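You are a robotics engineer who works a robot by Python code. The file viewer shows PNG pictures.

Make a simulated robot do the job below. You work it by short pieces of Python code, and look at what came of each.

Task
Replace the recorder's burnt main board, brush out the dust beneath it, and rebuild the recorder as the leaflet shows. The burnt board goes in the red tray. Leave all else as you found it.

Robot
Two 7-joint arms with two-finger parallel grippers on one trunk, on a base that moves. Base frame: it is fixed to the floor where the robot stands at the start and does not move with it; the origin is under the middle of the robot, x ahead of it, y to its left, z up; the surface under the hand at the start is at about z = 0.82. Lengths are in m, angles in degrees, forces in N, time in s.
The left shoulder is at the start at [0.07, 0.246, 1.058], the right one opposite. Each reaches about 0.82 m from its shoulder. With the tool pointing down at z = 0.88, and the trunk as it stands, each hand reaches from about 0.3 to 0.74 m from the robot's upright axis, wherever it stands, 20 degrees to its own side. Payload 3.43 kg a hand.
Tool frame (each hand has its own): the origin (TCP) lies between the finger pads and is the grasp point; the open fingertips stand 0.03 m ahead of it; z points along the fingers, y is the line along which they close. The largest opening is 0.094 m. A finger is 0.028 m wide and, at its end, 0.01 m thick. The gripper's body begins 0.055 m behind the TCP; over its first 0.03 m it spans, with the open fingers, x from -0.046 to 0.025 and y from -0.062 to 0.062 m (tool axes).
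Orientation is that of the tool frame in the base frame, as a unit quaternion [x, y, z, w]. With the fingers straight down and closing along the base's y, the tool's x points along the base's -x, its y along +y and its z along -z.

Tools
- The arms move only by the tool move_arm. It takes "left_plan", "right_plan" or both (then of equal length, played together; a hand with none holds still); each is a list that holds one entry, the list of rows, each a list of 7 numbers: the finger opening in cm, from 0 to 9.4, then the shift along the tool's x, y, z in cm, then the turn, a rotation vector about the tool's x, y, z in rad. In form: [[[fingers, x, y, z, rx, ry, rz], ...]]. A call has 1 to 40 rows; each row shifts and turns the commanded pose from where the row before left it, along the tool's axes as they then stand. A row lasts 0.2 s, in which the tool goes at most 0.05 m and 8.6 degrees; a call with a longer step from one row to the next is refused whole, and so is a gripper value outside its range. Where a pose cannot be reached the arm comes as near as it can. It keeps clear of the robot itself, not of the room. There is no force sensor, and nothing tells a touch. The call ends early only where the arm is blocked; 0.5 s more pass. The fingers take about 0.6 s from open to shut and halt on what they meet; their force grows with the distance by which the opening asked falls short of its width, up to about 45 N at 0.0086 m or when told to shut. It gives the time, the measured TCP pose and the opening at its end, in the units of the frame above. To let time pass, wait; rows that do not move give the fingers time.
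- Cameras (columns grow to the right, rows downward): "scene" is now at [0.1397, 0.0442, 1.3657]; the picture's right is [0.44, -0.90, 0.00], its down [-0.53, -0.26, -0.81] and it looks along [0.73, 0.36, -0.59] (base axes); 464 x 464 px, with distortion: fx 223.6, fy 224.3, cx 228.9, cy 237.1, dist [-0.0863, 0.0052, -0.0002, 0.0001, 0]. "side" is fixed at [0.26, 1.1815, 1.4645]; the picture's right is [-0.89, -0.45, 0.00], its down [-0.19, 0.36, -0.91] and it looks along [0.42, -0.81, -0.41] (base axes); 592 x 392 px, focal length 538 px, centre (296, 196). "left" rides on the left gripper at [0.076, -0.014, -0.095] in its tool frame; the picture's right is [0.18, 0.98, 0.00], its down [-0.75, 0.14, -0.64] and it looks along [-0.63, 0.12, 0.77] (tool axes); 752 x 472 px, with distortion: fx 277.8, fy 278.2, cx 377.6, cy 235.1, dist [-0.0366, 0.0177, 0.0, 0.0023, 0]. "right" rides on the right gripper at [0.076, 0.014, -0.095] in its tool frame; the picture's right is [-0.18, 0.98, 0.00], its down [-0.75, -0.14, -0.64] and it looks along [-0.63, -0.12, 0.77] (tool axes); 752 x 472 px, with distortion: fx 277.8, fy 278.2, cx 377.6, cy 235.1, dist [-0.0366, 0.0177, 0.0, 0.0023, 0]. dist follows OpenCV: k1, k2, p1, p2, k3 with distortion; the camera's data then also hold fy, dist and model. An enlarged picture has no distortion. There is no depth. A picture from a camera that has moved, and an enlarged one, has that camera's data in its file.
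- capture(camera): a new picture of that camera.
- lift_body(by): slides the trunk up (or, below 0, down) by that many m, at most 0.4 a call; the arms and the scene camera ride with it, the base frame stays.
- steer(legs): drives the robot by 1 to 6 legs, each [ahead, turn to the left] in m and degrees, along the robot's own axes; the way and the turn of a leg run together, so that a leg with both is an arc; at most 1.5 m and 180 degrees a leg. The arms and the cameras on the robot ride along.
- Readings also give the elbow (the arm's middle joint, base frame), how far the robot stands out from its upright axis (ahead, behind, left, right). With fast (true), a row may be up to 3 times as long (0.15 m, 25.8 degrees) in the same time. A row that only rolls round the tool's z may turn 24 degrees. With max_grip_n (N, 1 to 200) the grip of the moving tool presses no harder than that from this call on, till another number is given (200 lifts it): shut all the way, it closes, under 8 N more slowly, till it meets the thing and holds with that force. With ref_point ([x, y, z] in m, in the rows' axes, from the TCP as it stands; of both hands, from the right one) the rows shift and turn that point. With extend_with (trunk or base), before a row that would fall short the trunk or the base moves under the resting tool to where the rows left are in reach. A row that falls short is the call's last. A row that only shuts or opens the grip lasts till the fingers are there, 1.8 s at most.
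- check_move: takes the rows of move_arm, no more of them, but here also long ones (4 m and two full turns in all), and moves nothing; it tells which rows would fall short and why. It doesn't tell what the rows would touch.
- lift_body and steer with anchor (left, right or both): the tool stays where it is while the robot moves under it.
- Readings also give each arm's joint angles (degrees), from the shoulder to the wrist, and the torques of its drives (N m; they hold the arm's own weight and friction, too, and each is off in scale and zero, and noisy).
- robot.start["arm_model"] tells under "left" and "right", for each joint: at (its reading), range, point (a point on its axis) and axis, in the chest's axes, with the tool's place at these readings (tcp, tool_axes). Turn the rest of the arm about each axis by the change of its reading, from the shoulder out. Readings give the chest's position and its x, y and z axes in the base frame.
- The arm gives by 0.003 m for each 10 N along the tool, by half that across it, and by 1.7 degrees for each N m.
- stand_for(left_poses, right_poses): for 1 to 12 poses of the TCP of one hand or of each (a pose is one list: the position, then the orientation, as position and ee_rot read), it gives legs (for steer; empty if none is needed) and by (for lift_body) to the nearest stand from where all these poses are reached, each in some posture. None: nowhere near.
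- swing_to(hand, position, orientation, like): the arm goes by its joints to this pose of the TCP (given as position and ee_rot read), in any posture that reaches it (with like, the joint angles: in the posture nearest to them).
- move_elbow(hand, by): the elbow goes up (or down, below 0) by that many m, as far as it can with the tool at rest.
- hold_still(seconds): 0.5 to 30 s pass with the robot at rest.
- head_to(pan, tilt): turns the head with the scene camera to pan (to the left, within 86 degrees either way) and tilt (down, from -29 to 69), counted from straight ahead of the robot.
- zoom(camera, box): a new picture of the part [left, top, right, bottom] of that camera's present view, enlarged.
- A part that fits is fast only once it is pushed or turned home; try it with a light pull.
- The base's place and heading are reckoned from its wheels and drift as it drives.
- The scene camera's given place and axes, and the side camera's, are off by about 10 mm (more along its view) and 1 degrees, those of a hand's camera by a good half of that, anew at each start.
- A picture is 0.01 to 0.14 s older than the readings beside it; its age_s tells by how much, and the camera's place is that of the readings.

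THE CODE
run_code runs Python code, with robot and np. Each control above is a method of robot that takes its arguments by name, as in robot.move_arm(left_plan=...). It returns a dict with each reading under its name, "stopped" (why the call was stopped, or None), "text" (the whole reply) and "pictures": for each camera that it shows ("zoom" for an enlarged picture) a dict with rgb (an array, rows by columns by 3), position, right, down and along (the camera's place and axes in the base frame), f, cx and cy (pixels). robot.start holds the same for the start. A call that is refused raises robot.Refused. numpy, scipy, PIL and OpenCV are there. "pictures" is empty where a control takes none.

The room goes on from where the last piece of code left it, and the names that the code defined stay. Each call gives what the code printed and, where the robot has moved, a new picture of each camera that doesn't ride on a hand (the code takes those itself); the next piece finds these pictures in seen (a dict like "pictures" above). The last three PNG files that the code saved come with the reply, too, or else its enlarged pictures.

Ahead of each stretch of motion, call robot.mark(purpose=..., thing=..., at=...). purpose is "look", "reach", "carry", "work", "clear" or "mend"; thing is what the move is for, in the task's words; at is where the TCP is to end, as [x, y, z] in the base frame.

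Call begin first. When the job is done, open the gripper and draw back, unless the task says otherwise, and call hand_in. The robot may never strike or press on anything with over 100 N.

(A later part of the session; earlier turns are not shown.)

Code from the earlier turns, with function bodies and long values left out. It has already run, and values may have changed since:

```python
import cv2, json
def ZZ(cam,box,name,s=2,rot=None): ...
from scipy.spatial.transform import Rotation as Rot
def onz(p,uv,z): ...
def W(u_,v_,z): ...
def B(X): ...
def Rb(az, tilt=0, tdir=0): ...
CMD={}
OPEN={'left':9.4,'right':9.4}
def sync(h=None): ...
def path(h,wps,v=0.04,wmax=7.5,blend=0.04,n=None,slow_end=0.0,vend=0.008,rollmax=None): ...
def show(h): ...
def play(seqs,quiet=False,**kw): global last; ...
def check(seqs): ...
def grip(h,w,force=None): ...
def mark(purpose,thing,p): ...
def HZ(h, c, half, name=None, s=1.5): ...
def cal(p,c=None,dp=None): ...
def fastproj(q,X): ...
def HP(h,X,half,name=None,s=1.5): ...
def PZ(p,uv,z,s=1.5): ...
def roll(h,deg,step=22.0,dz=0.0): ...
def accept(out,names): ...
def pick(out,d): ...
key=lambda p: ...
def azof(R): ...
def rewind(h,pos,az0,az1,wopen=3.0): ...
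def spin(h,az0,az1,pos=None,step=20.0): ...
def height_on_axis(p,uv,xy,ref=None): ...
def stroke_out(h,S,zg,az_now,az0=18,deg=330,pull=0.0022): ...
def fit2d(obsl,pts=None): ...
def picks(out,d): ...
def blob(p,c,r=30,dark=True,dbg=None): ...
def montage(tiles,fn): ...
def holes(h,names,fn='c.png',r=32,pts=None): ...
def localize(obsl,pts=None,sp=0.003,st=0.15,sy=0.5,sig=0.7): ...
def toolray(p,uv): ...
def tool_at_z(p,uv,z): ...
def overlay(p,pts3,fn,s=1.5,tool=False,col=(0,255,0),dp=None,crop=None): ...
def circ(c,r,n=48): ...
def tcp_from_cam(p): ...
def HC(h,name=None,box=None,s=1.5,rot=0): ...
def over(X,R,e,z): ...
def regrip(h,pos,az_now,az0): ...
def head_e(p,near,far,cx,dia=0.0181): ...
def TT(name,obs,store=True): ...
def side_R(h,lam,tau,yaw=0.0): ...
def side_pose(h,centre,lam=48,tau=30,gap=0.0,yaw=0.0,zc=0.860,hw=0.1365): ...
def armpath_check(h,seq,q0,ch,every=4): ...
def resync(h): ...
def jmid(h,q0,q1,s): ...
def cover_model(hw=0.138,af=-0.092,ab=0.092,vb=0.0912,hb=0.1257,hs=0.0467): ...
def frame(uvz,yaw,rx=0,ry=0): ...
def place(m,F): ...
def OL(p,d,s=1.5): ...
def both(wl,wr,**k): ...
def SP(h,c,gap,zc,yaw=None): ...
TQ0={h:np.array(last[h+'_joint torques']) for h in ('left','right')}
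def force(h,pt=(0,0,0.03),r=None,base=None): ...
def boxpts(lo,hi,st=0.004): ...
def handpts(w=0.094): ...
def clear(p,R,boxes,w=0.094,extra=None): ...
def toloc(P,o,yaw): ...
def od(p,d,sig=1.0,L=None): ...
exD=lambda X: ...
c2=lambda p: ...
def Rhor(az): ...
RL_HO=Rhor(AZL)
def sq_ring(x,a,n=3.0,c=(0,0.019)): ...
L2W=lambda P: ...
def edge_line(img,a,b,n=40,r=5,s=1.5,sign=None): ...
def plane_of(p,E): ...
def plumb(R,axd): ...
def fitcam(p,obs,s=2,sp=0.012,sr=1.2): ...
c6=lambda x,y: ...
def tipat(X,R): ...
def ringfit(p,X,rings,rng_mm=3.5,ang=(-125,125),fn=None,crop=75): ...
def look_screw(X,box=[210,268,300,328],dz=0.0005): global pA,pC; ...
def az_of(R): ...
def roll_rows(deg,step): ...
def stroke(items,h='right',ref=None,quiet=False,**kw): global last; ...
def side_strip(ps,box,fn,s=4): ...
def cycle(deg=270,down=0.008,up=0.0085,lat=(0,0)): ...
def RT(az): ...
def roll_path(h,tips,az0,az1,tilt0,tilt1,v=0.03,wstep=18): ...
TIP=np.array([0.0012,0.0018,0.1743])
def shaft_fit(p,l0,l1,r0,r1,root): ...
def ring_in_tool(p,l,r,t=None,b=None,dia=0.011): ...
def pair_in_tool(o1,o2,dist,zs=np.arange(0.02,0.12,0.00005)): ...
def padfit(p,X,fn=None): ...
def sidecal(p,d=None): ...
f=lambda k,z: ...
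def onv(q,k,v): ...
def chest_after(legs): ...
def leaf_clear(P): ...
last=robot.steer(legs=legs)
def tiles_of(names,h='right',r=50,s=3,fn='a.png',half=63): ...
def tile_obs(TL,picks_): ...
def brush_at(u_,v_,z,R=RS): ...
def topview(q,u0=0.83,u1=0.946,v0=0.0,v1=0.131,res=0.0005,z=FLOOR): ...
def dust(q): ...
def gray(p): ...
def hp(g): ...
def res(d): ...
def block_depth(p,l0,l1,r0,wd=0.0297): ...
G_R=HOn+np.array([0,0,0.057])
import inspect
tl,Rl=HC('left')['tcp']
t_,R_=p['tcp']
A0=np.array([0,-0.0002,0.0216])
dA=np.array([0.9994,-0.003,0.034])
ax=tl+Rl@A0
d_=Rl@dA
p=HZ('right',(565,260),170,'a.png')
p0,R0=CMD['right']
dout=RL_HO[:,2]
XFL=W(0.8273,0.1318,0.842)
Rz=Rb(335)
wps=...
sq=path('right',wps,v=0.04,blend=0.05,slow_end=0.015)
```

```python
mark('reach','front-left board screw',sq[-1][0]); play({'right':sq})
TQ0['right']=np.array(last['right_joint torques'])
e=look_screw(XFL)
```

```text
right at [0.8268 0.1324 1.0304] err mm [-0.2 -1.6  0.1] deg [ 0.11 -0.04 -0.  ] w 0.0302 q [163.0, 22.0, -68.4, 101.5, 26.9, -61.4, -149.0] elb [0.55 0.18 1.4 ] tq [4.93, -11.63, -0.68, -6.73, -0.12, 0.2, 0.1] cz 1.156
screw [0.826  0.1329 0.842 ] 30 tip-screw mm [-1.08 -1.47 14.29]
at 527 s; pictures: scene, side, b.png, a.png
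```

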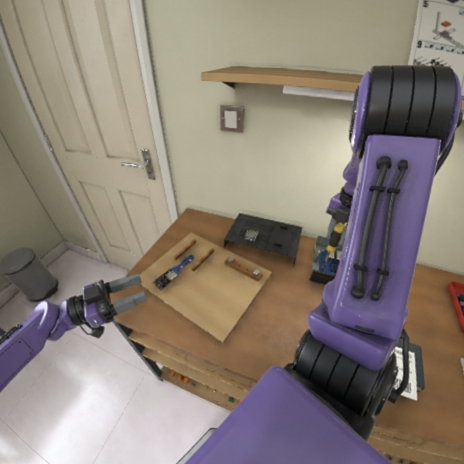

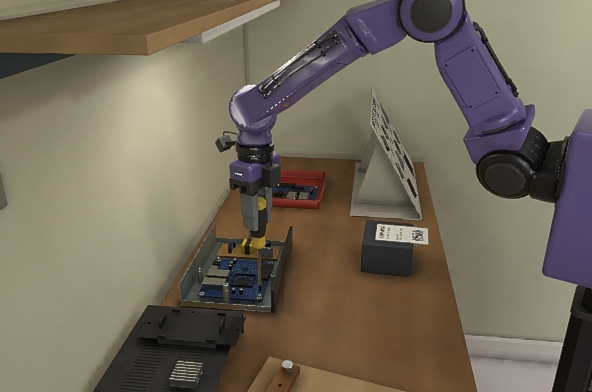

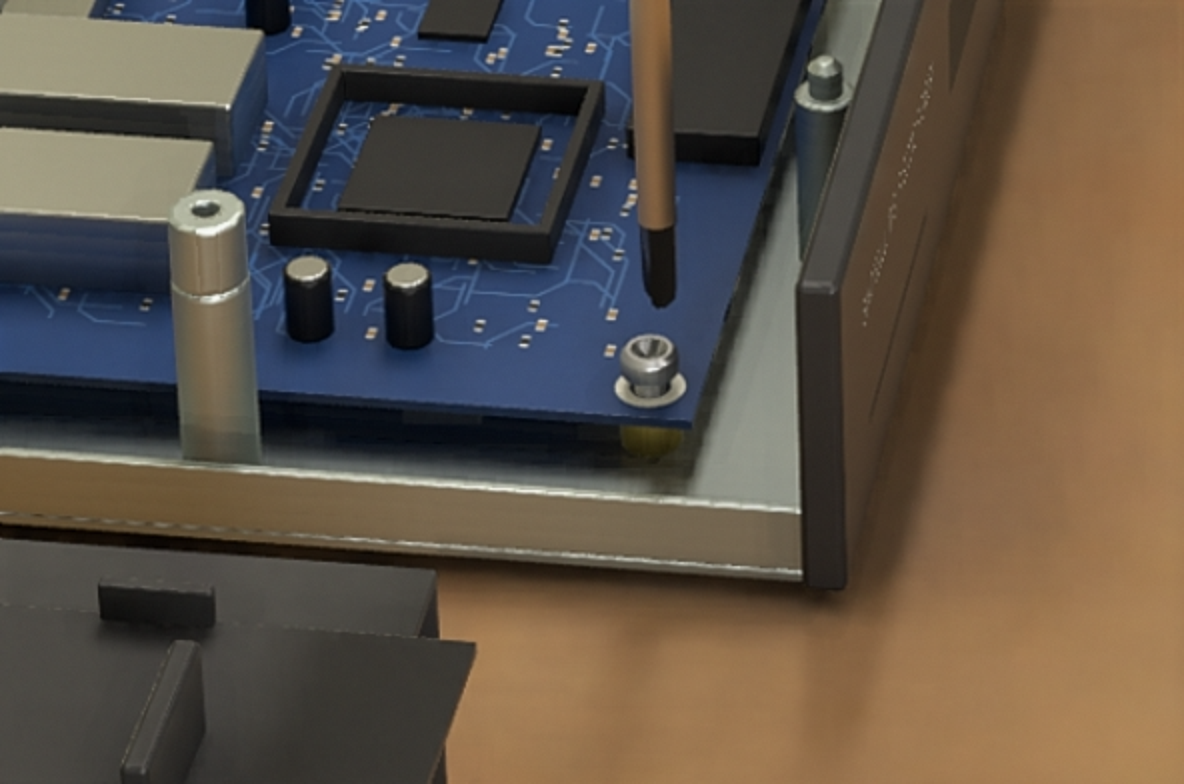

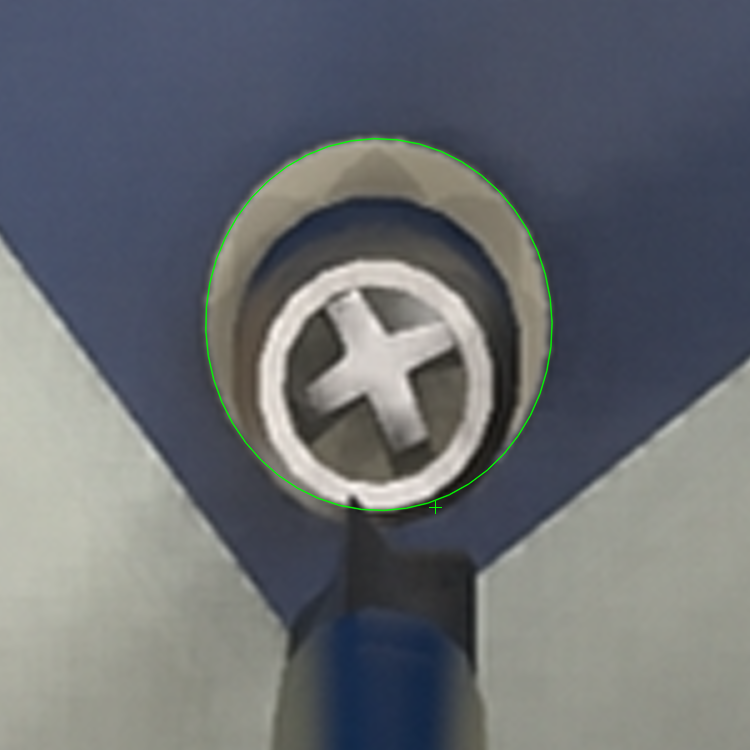

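```python
pA=HP('right',XFL+np.array([0,0,0.006]),63)
from PIL import Image
print(pA['rgb'].shape)
q=cal(pA); c=fastproj(q,XFL+np.array([0,0,0.006]))[0]; print(c)
im=Image.fromarray(pA['rgb']).crop((int(c[0])-80,int(c[1])-80,int(c[0])+80,int(c[1])+80)).resize((960,960),Image.BICUBIC)
a=np.array(im).astype(float); a=255*(a/255)**0.7; Image.fromarray(a.astype(np.uint8)).save('a.png')
CO=(int(c[0])-80,int(c[1])-80)
pC=ZZ('side',[240,262,280,302],'b.png',s=2)
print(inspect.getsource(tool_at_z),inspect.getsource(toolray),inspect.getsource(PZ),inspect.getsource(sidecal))
```

```text
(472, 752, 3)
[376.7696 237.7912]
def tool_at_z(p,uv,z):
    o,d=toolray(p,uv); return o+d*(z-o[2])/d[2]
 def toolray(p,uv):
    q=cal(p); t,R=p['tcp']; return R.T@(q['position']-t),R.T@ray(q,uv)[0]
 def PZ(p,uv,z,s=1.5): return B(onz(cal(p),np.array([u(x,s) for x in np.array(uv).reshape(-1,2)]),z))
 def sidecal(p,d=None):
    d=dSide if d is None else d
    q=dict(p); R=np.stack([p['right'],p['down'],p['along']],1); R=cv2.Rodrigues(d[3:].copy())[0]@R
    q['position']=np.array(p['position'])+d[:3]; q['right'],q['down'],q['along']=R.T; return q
at 527 s; pictures: a.png, b.png
```

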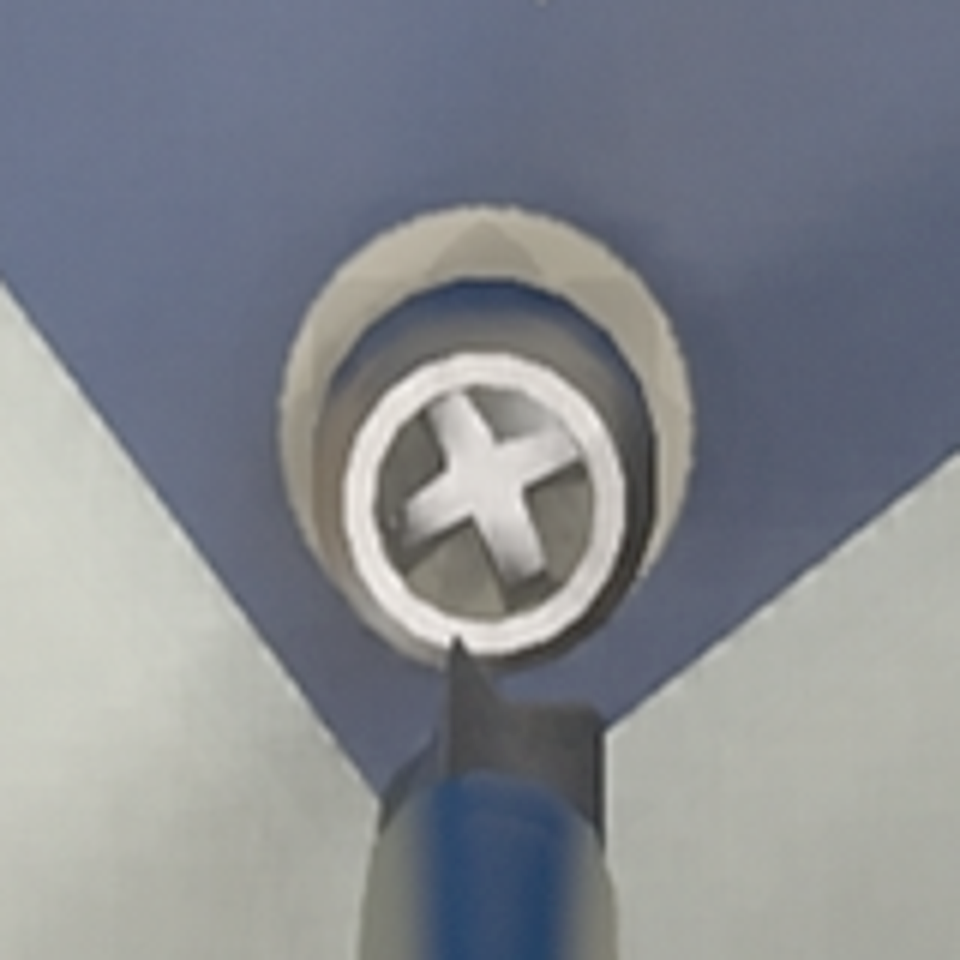

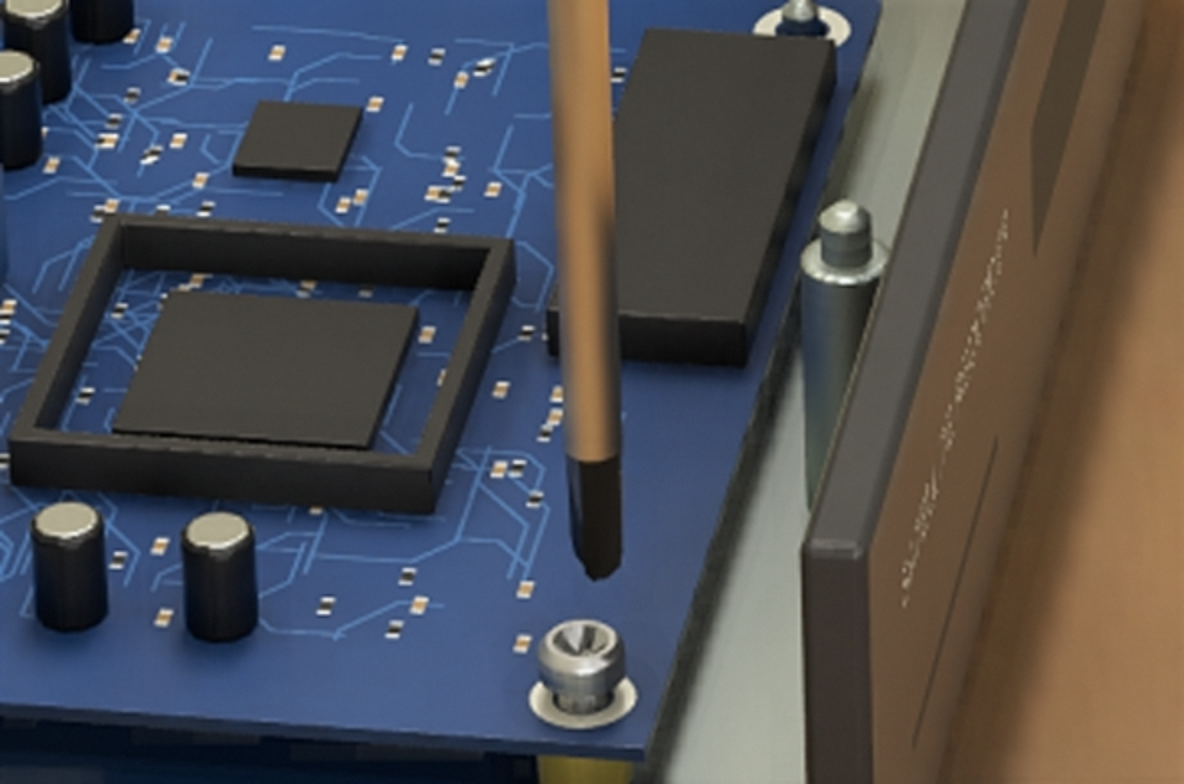

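```python
def cp(x,y): return np.array([CO[0]+(x+0.5)/6-0.5,CO[1]+(y+0.5)/6-0.5])
q=cal(pA); t,R=pA['tcp']
Y,s_=ringfit(pA,XFL,[(0.0055,0.8361,1)]); print('ring',B(Y))
# head top height from the hand camera: white ring centre
for z in (0.841,0.842,0.843,0.844): print(z,B(onz(q,cp(486,503)[None],z)).round(4))
for zt in (0.169,0.171,0.173,0.175,0.177):
    C=tool_at_z(pA,cp(492,748),zt); A_=tool_at_z(pA,cp(457,637),zt); B_=tool_at_z(pA,cp(603,713),zt)
    print(zt,C.round(4),'blade ang',np.degrees(np.arctan2(*(B(R@(A_-C))[[1,0]]))).round(1),np.degrees(np.arctan2(*(B(R@(B_-C))[[1,0]]))).round(1),np.linalg.norm(A_-C).round(4),B(t+R@C).round(4))
z=0.840; c0=onz(q,cp(487,481)[None],z); 
for a,b in (((450,395),(527,572)),((575,440),(405,522))):
    d=B(onz(q,cp(*a)[None],z)-onz(q,cp(*b)[None],z)).ravel(); print('cross',np.degrees(np.arctan2(d[1],d[0])).round(1))
qs=sidecal(pC)
print('side: ring',fastproj(qs,np.array([Y[0],Y[1],0.8361]))*2,'head',fastproj(qs,np.array([Y[0],Y[1],0.843]))*2)
for zt in (0.172,0.174,0.176,0.178,0.180):
    C=tool_at_z(pA,cp(492,748),zt-0.003); C[2]=zt; print(zt,C.round(4),fastproj(qs,t+R@C)*2)
print('az',az_of(R))
```

```text
ring [0.8259 0.1329 0.842 ]
0.841 [0.8256 0.1332 0.841 ]
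0.842 [0.8258 0.133  0.842 ]
0.843 [0.826  0.1328 0.843 ]
0.844 [0.8262 0.1327 0.844 ]
0.169 [0.0007 0.0001 0.169 ] blade ang -18.6 -110.1 0.0027 [0.8252 0.1331 0.8616]
0.171 [ 0.0002 -0.      0.171 ] blade ang -18.6 -110.1 0.0027 [0.8247 0.1335 0.8596]
0.173 [-0.0004 -0.0001  0.173 ] blade ang -18.6 -110.1 0.0027 [0.8243 0.1338 0.8576]
0.175 [-0.0009 -0.0003  0.175 ] blade ang -18.6 -110.1 0.0028 [0.8239 0.1342 0.8556]
0.177 [-0.0015 -0.0004  0.177 ] blade ang -18.6 -110.1 0.0028 [0.8234 0.1345 0.8536]
cross -12.0
cross -102.5
side: ring [[586.7775 694.9499]] head [[584.8468 638.7875]]
0.172 [0.0007 0.0001 0.172 ] [[587.3531 512.7056]]
0.174 [ 0.0002 -0.      0.174 ] [[591.4703 531.405 ]]
0.176 [-0.0004 -0.0001  0.176 ] [[595.584  550.0889]]
0.178 [-0.0009 -0.0003  0.178 ] [[599.6944 568.7574]]
0.18 [-0.0015 -0.0004  0.18  ] [[603.8013 587.4103]]
az 334.7735140200938
at 527 s; pictures: none, as the robot has not moved
```

```python
TIP=np.array([-0.0009,-0.0003,0.178])
XFL=np.array([Y[0],Y[1],0.843])
t,R=pA['tcp']; e=XFL+np.array([0,0,0.003])-(t+R@TIP); print(B(e))
p,Rc=CMD['right']; c_=p+Rc@TIP+e; Rn=Rb(az_of(Rc)+7.0)
sq=path('right',[(c_-Rn@TIP,Rn,0.0)],v=0.01,n=3)
print(check('right',sq))
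mark('reach','front-left board screw',sq[-1][0]); play({'right':sq})
e=look_screw(XFL,[240,262,280,302])
```

```text
[ 0.002  -0.0013 -0.0066]
Traceback (most recent call last):
  File "code211", line 6, in <module>
    print(check('right',sq))
          ~~~~~^^^^^^^^^^^^
TypeError: check() takes 1 positional argument but 2 were given
at 527 s; pictures: none, as the robot has not moved
```

```python
print(check({'right':sq}))
mark('reach','front-left board screw',sq[-1][0]); play({'right':sq})
e=look_screw(XFL,[240,262,280,302])
print([l for l in last['text'].split('\n') if 'allow' in l])
```

```text
every row is in reach
right at [0.8273 0.1301 1.024 ] err mm [-1.8 -2.7  0.3] deg [ 0.    0.   -0.01] w 0.0302 q [164.3, 23.7, -67.7, 101.0, 24.0, -60.4, -154.5] elb [0.55 0.17 1.4 ] tq [6.16, -11.5, 0.62, -6.69, -0.21, 0.14, 0.09] cz 1.156
screw [0.8288 0.1319 0.843 ] 30 tip-screw mm [-0.47  0.68  1.22]
["right joints allow a turn about the tool's z of: [350.0, -20.0]"]
at 528 s; pictures: scene, side, b.png, a.png
```

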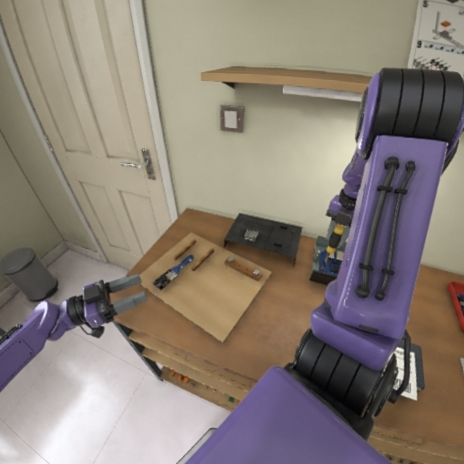

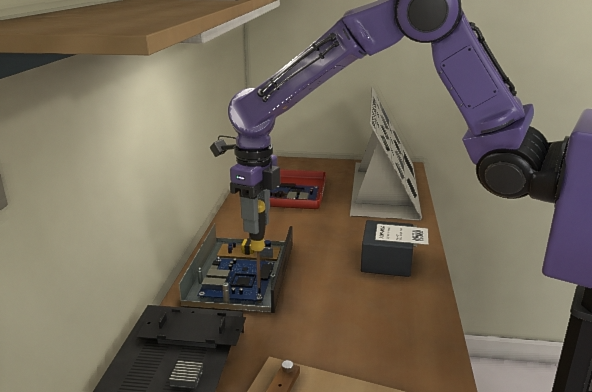

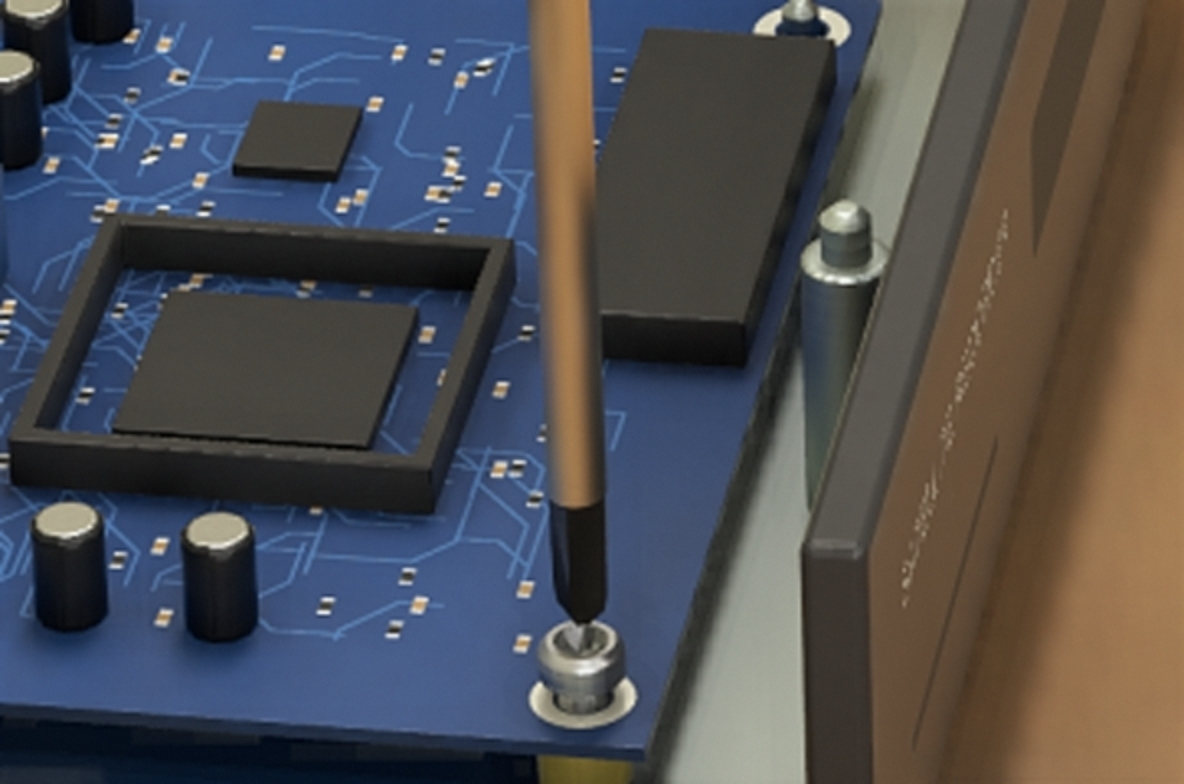

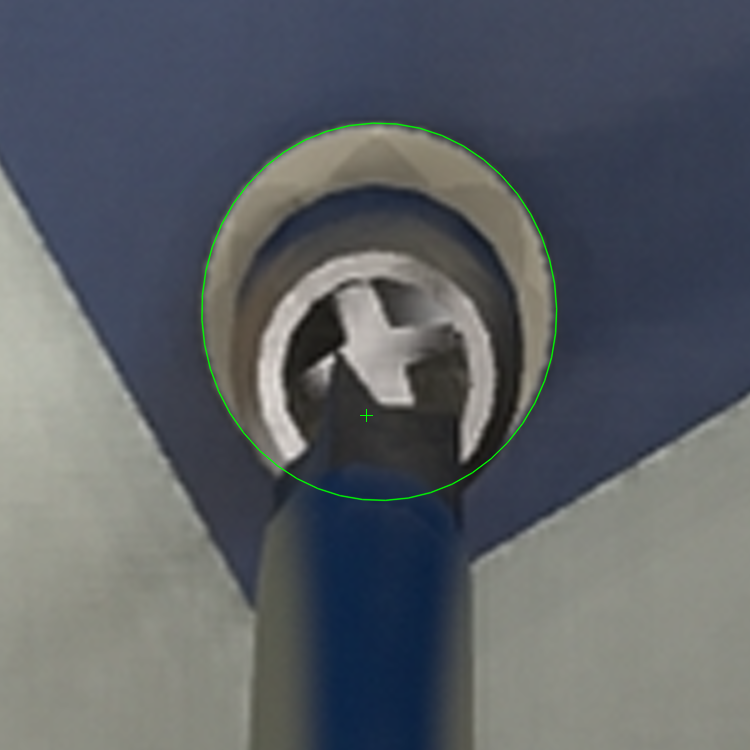

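```python
TQ0['right']=np.array(last['right_joint torques'])
mark('work','front-left board screw',CMD['right'][0]-np.array([0,0,0.0075]))
stroke([('move',W(0.0003,-0.0004,-0.003),1),('move',[0,0,-0.0045],2)])
e=look_screw(XFL,[240,262,280,302])
```

```text
right at [0.8284 0.132  1.0178] err mm [-1.  -0.3  1.6] deg [-0.15 -0.07 -0.01] w 0.0302 q [163.8, 24.1, -67.3, 101.3, 23.5, -59.1, -154.8] elb [0.55 0.17 1.4 ] tq [4.73, -10.28, 0.58, -5.53, 0.05, 0.02, 0.19] cz 1.1569
az 342.0 force [-0.4  0.7 -3.5]
screw [0.8291 0.1318 0.843 ] 30 tip-screw mm [-0.03  0.05 -2.91]
at 529 s; pictures: scene, side, b.png, a.png
```

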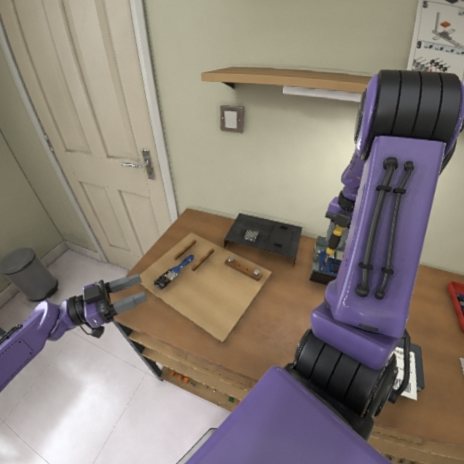

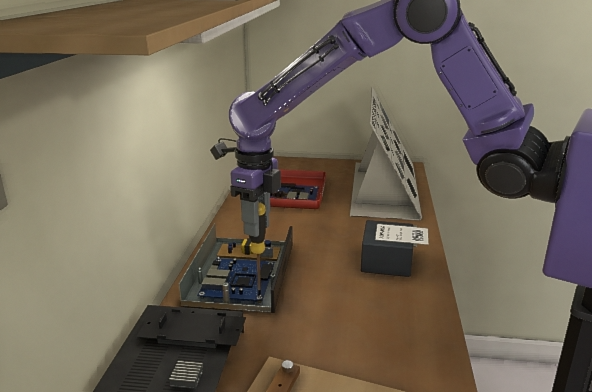

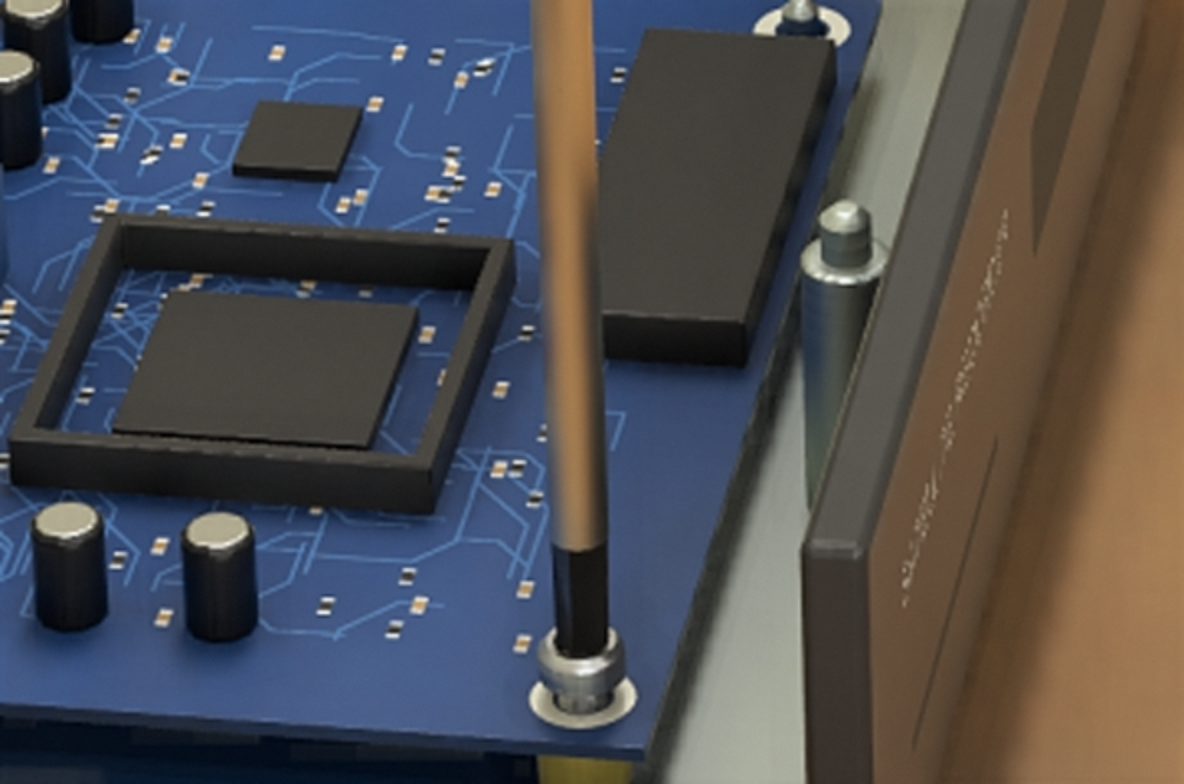

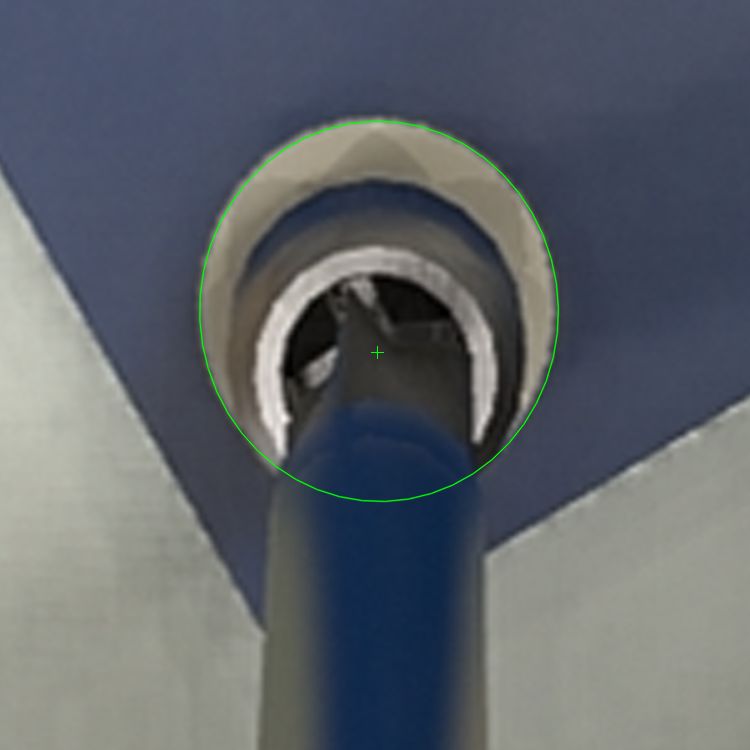

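```python
def stroke(items,h='right',ref=None,quiet=False,**kw):
    """items: ('move',world vector,n) or ('roll',deg anticlockwise from above,step[,dz]); about the tip"""
    global last
    ref=TIP if ref is None else ref
    p,R=CMD[h]; c=p+R@ref; rows=[]
    for it in items:
        if it[0]=='move':
            for k in range(it[2]):
                d=np.array(it[1],float)/it[2]; rows.append([OPEN[h],*(R.T@d*100),0,0,0]); c=c+d
        else:
            for a in roll_rows(it[1],it[2]):
                dz=(it[3] if len(it)>3 else 0)*a/it[1]
                rows.append([OPEN[h],0,0,-dz*100,0,0,-np.radians(a)]); c=c-R[:,2]*dz; R=R@Rot.from_euler('z',-a,degrees=True).as_matrix()
    rows=[[float(x) for x in r] for r in rows]
    assert len(rows)<=40,len(rows)
    r=robot.move_arm(**{h+'_plan':[rows]},ref_point=[float(x) for x in ref],**kw); last=r
    CMD[h]=(c-R@ref,R)
    if r['stopped']: print('STOPPED',r['stopped'],r['text']); sync(h)
    if not quiet: show(h); print('az',round(az_of(R),1),'force',force(h,ref))
    return r
mark('work','front-left board screw',CMD['right'][0]+np.array([0,0,0.0075]))
stroke([('roll',-270,16,-0.0008),('move',[0,0,0.0085],2)])
e=look_screw(XFL,[240,262,280,302])
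```

```text
right at [0.8275 0.1334 1.023 ] err mm [-1.7 -0.2 -0.9] deg [ 0.05 -0.1  -0.03] w 0.0303 q [128.0, 13.5, -81.4, 101.4, 77.9, -80.3, 91.4] elb [0.57 0.31 1.32] tq [9.01, -7.22, -6.01, -4.21, -0.27, 0.12, 0.13] cz 1.1578
az 72.0 force [-0.2 -1.8  4.6]
screw [0.8275 0.133  0.843 ] 30 tip-screw mm [0.82 0.54 4.13]
at 534 s; pictures: scene, side, b.png, a.png
```

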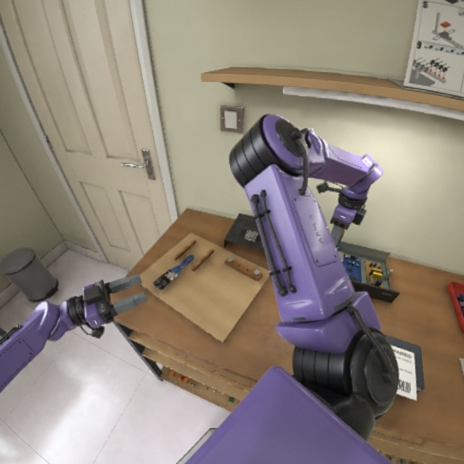

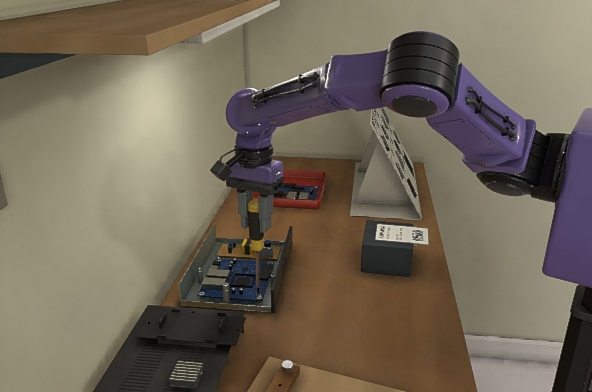

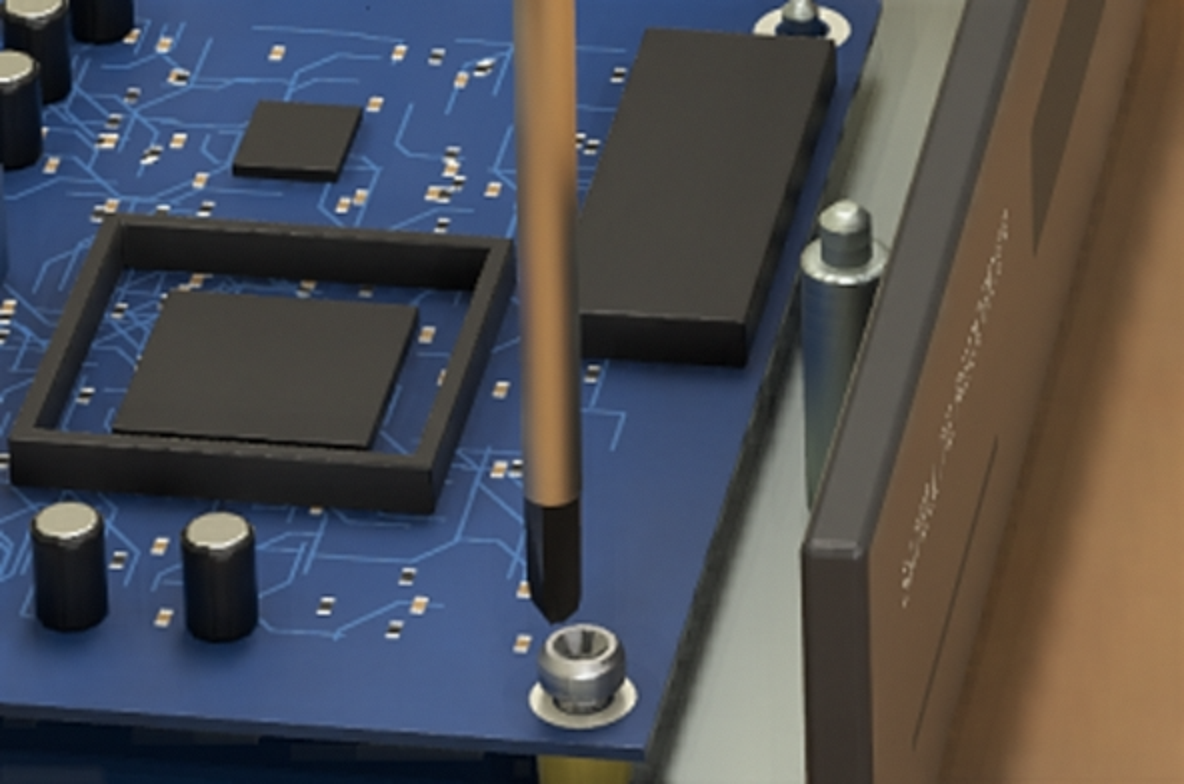

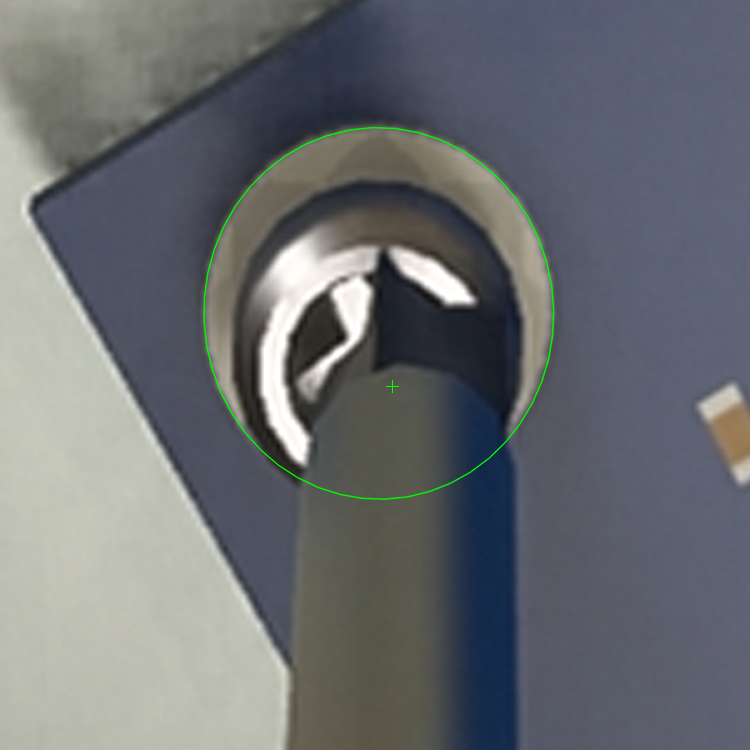

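```python
def crop_px(p,Yc,x,y,crop=75,s=5):
    c=fastproj(cal(p),Yc)[0]; x0,y0=int((c[0]-crop)*s),int((c[1]-crop)*s)
    return np.array([(x0+x+0.5)/s-0.5,(y0+y+0.5)/s-0.5])
def tip_from_corner(p,X,xy,off=(29,92),dz=0.0005):
    Yc,_=ringfit(p,X,[(0.0055,0.8356+dz,1)])
    C=tool_at_z(p,crop_px(p,Yc,xy[0]+off[0],xy[1]+off[1]),TIP[2]-0.003); C[2]=TIP[2]; t,R=p['tcp']
    print('tip in tool',C.round(4),'tip-screw',(B(t+R@C-Yc)*1000).round(2)); return C,t+R@C-Yc
C,e=tip_from_corner(pA,XFL,(383,248))
print(B(CMD['right'][0]+CMD['right'][1]@C))
def side_tip(pC,fn=None):
    pass
```

```text
tip in tool [0.0011 0.0007 0.178 ] tip-screw [2.39 2.08 4.15]
[0.8302 0.1344 0.8459]
at 534 s; pictures: none, as the robot has not moved
```

```python
TC=CMD['right'][0]+CMD['right'][1]@TIP; print(B(TC))
TIP=C.copy()
d_=TC-(CMD['right'][0]+CMD['right'][1]@TIP); print(B(d_))
def rewind_to(deg,d_,step=22):
    """roll back about the tip while shifting it by d_"""
    global last
    p,R=CMD['right']; c=p+R@TIP; rows=[]
    for a in roll_rows(deg,step):
        d=d_*a/deg; rows.append([float(x) for x in [OPEN['right'],*(R.T@d*100),0,0,-np.radians(a)]]); c=c+d; R=R@Rot.from_euler('z',-a,degrees=True).as_matrix()
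    return rows,(c-R@TIP,R)
def do_rows(rows,end):
    global last
    r=robot.move_arm(right_plan=[rows],ref_point=[float(x) for x in TIP]); last=r; CMD['right']=end
    if r['stopped']: print('STOPPED',r['stopped'],r['text']); sync('right')
    show('right'); print('az',round(az_of(CMD['right'][1]),1))
rows,end=rewind_to(270,d_)
mark('work','front-left board screw',end[0]); do_rows(rows,end)
e=look_screw(XFL,[240,262,280,302])
```

```text
[0.8286 0.1329 0.8459]
[-0.0016 -0.0015  0.    ]
right at [0.8264 0.1326 1.0225] err mm [-1.4 -1.3 -1.4] deg [-0.04 -0.11 -0.12] w 0.0303 q [162.7, 22.8, -67.9, 101.4, 26.2, -60.5, -155.8] elb [0.55 0.18 1.4 ] tq [5.8, -11.7, -0.33, -6.3, -0.23, 0.17, 0.14] cz 1.1572
az 342.0
screw [0.8271 0.1316 0.843 ] 30 tip-screw mm [0.09 0.73 2.71]
at 537 s; pictures: scene, side, b.png, a.png
```

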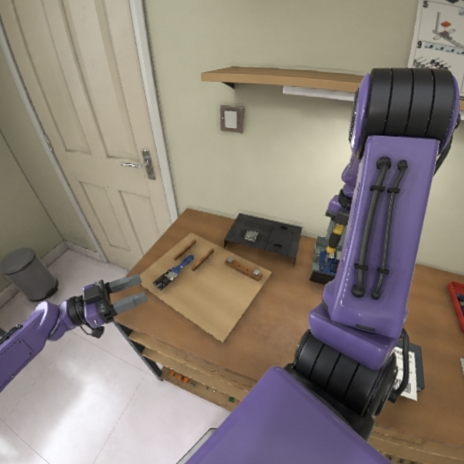

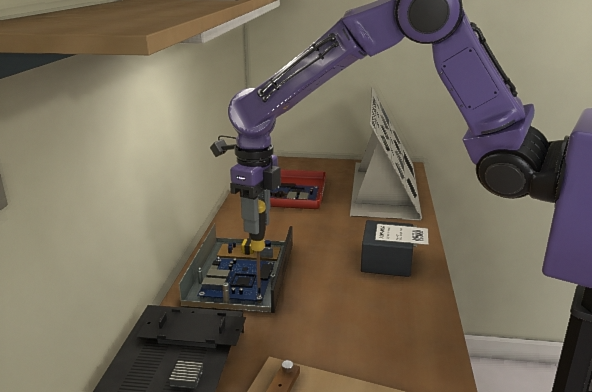

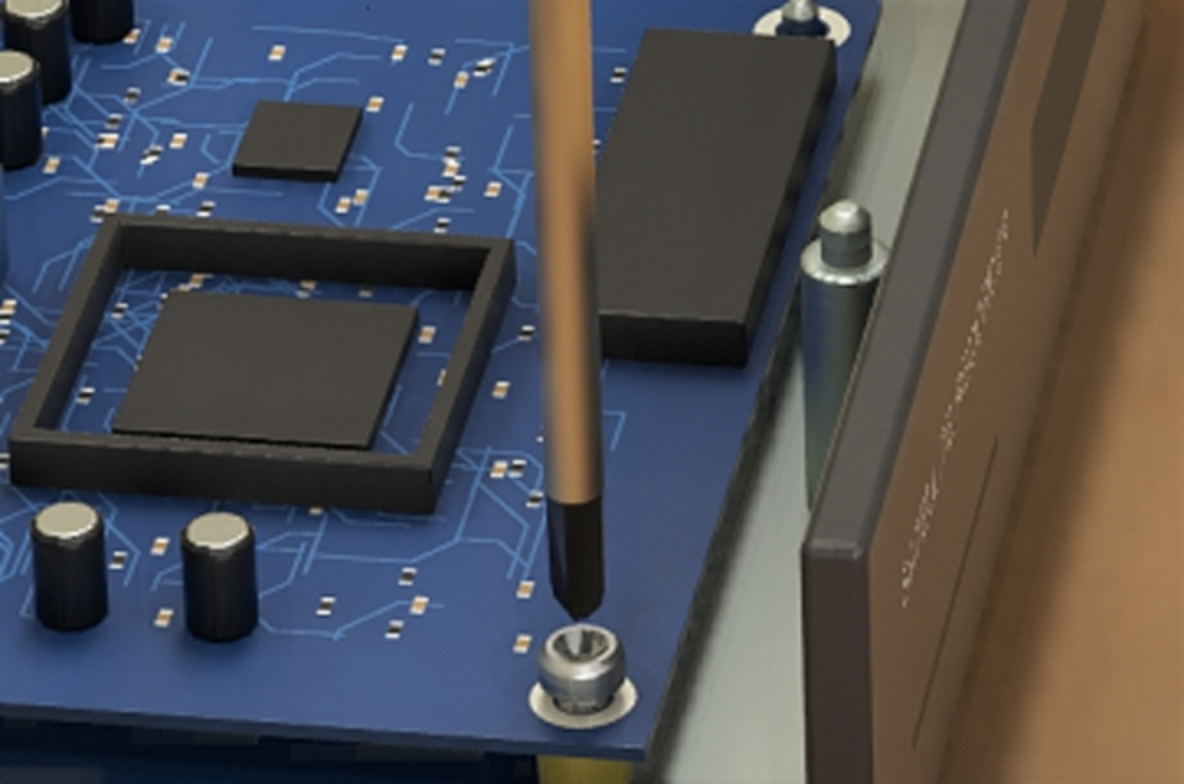

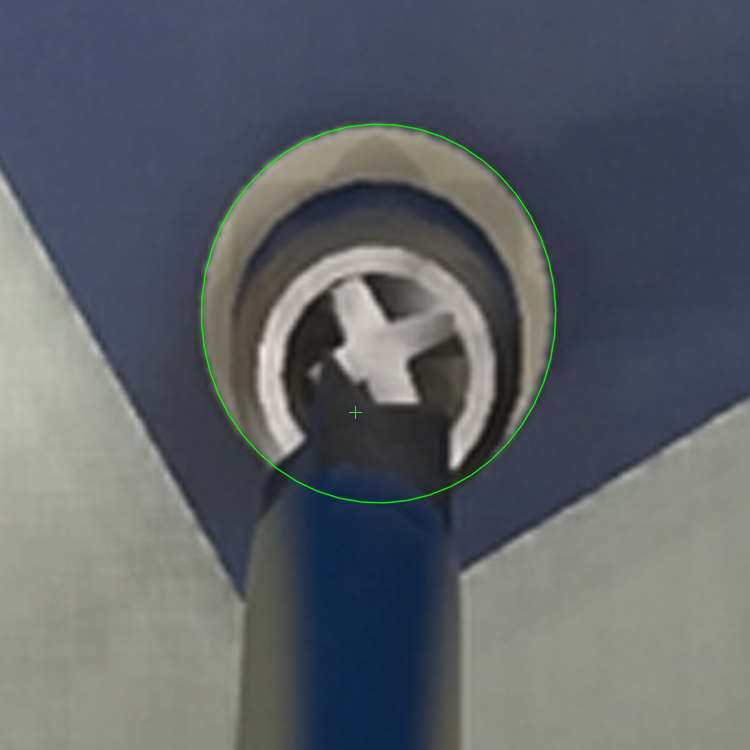

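```python
SBF=[240,262,280,302]
def head_y(p,box):
    g=p['rgb'].astype(float).mean(2); return g[box[1]:box[3],box[0]:box[2]]
REF_H=pC['rgb'].copy()
def head_shift(p,ref,box):
    a=cv2.resize(ref,None,fx=4,fy=4,interpolation=cv2.INTER_CUBIC); b=cv2.resize(p['rgb'],None,fx=4,fy=4,interpolation=cv2.INTER_CUBIC)
    x0,y0,x1,y1=[int(k*2) for k in box]; T=a[y0:y1,x0:x1]; S=b[y0-60:y1+80,x0-60:x1+60]
    m=cv2.matchTemplate(S,T,cv2.TM_CCOEFF_NORMED); _,s,_,l=cv2.minMaxLoc(m); return (l[0]-60)/2,(l[1]-60)/2,round(s,2)
def tcycle(down=0.008,lat=(0,0),deg=270,up=0.008):
    mark('work',THING,CMD['right'][0])
    return stroke([('move',W(lat[0],lat[1],-0.003),1),('move',[0,0,-down+0.003],2),('roll',-deg,16,-0.0007*deg/360),('move',[0,0,up],2),('roll',deg,22)])
THING='front-left board screw'
tcycle(0.008,(0,-0.0005))
e=look_screw(XFL,SBF)
print('head',head_shift(pC,REF_H,(545,628,622,680)),'post',head_shift(pC,REF_H,(170,500,270,640)))
```

```text
right at [0.827  0.1316 1.0255] err mm [-0.8 -1.8  2.1] deg [ 0.25  0.03 -0.12] w 0.0303 q [163.0, 22.8, -68.1, 101.2, 26.3, -60.8, -155.8] elb [0.55 0.18 1.4 ] tq [6.01, -11.48, -0.22, -6.45, -0.2, 0.21, 0.13] cz 1.1556
az 342.0 force [ 0.2 -0.2 -0.6]
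screw [0.8288 0.1322 0.843 ] 30 tip-screw mm [-0.19 -0.06  3.5 ]
head (0.0, 5.0, 0.96) post (0.0, 0.0, 1.0)
at 545 s; pictures: scene, side, b.png, a.png
```

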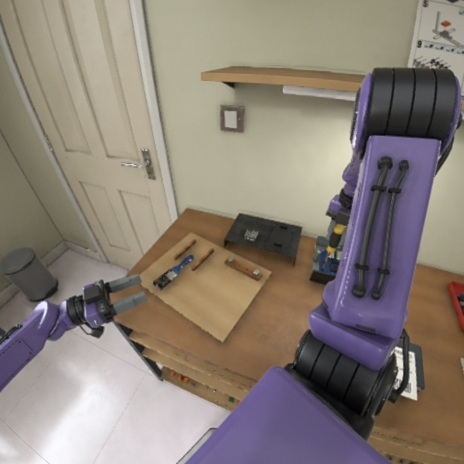

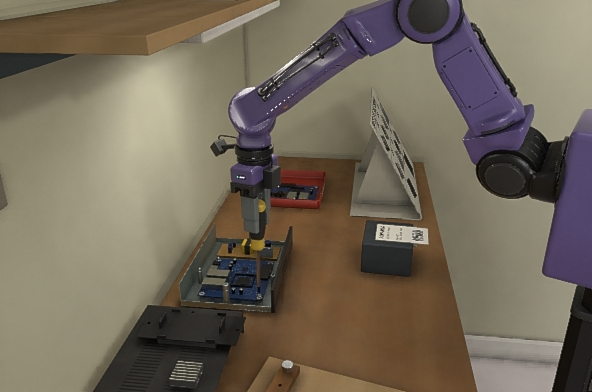

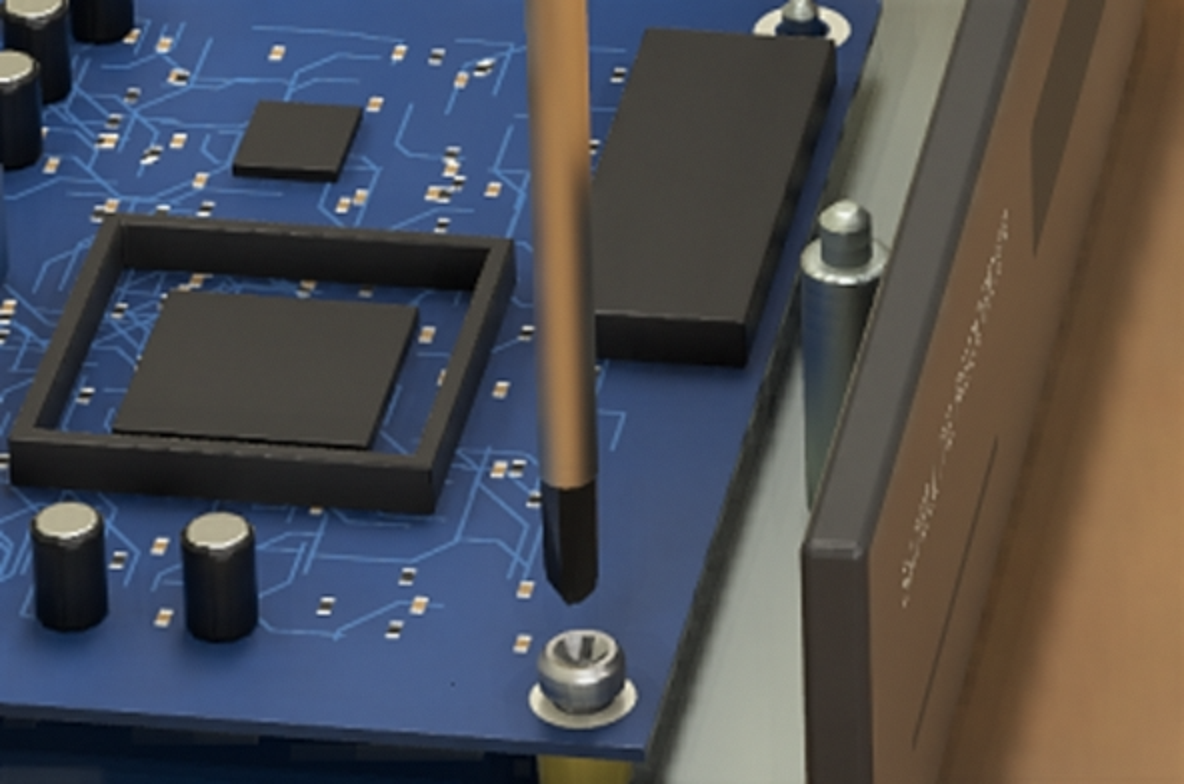

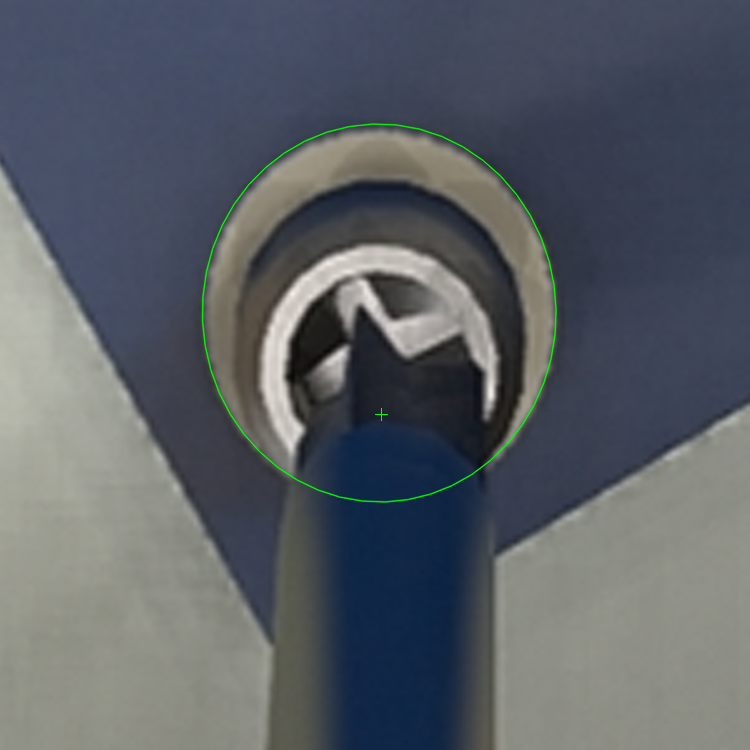

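```python
C,e=tip_from_corner(pA,XFL,(358,305))
def side_rel(pC,X,tip_px,ring_px,e):
    """height of the tip over the ring from the side picture, given the sideways offset e"""
    qs=sidecal(pC); X0=np.array([X[0],X[1],0.8361]); r0=fastproj(qs,X0)[0]*2
    zs=np.arange(0.836,0.86,0.0001); pr=np.array([fastproj(qs,np.array([X[0]+e[0],X[1]+e[1],z]))[0]*2-r0 for z in zs])
    k=np.argmin(abs(pr[:,1]-(tip_px[1]-ring_px[1]))); print('tip z',round(zs[k],4),'x residual px',round(tip_px[0]-ring_px[0]-pr[k,0],1)); return zs[k]
side_rel(pC,XFL,(571,597),(583,697),e)
```

```text
tip in tool [0.0023 0.0012 0.178 ] tip-screw [ 0.84 -0.85  3.49]
tip z 0.8477 x residual px -2.3
at 545 s; pictures: none, as the robot has not moved
```

```python
TIP=C.copy(); eb=B(e)
tcycle(0.0098,(-eb[0],-eb[1]))
e=look_screw(XFL,SBF)
print('head',head_shift(pC,REF_H,(545,628,622,680)),'post',head_shift(pC,REF_H,(170,500,270,640)))
```

```text
right at [0.8262 0.1344 1.0233] err mm [-0.8  0.2  2.2] deg [ 0.11 -0.04 -0.24] w 0.0303 q [162.5, 22.6, -67.8, 101.6, 26.6, -60.4, -155.9] elb [0.55 0.18 1.4 ] tq [6.31, -11.28, -0.43, -6.8, -0.21, 0.29, 0.07] cz 1.1559
az 342.0 force [ 0.5 -0.3 -0.4]
screw [0.8271 0.1322 0.843 ] 30 tip-screw mm [0.03 0.56 2.55]
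head (0.0, 10.0, 0.97) post (0.0, 0.0, 1.0)
at 553 s; pictures: scene, side, b.png, a.png
```

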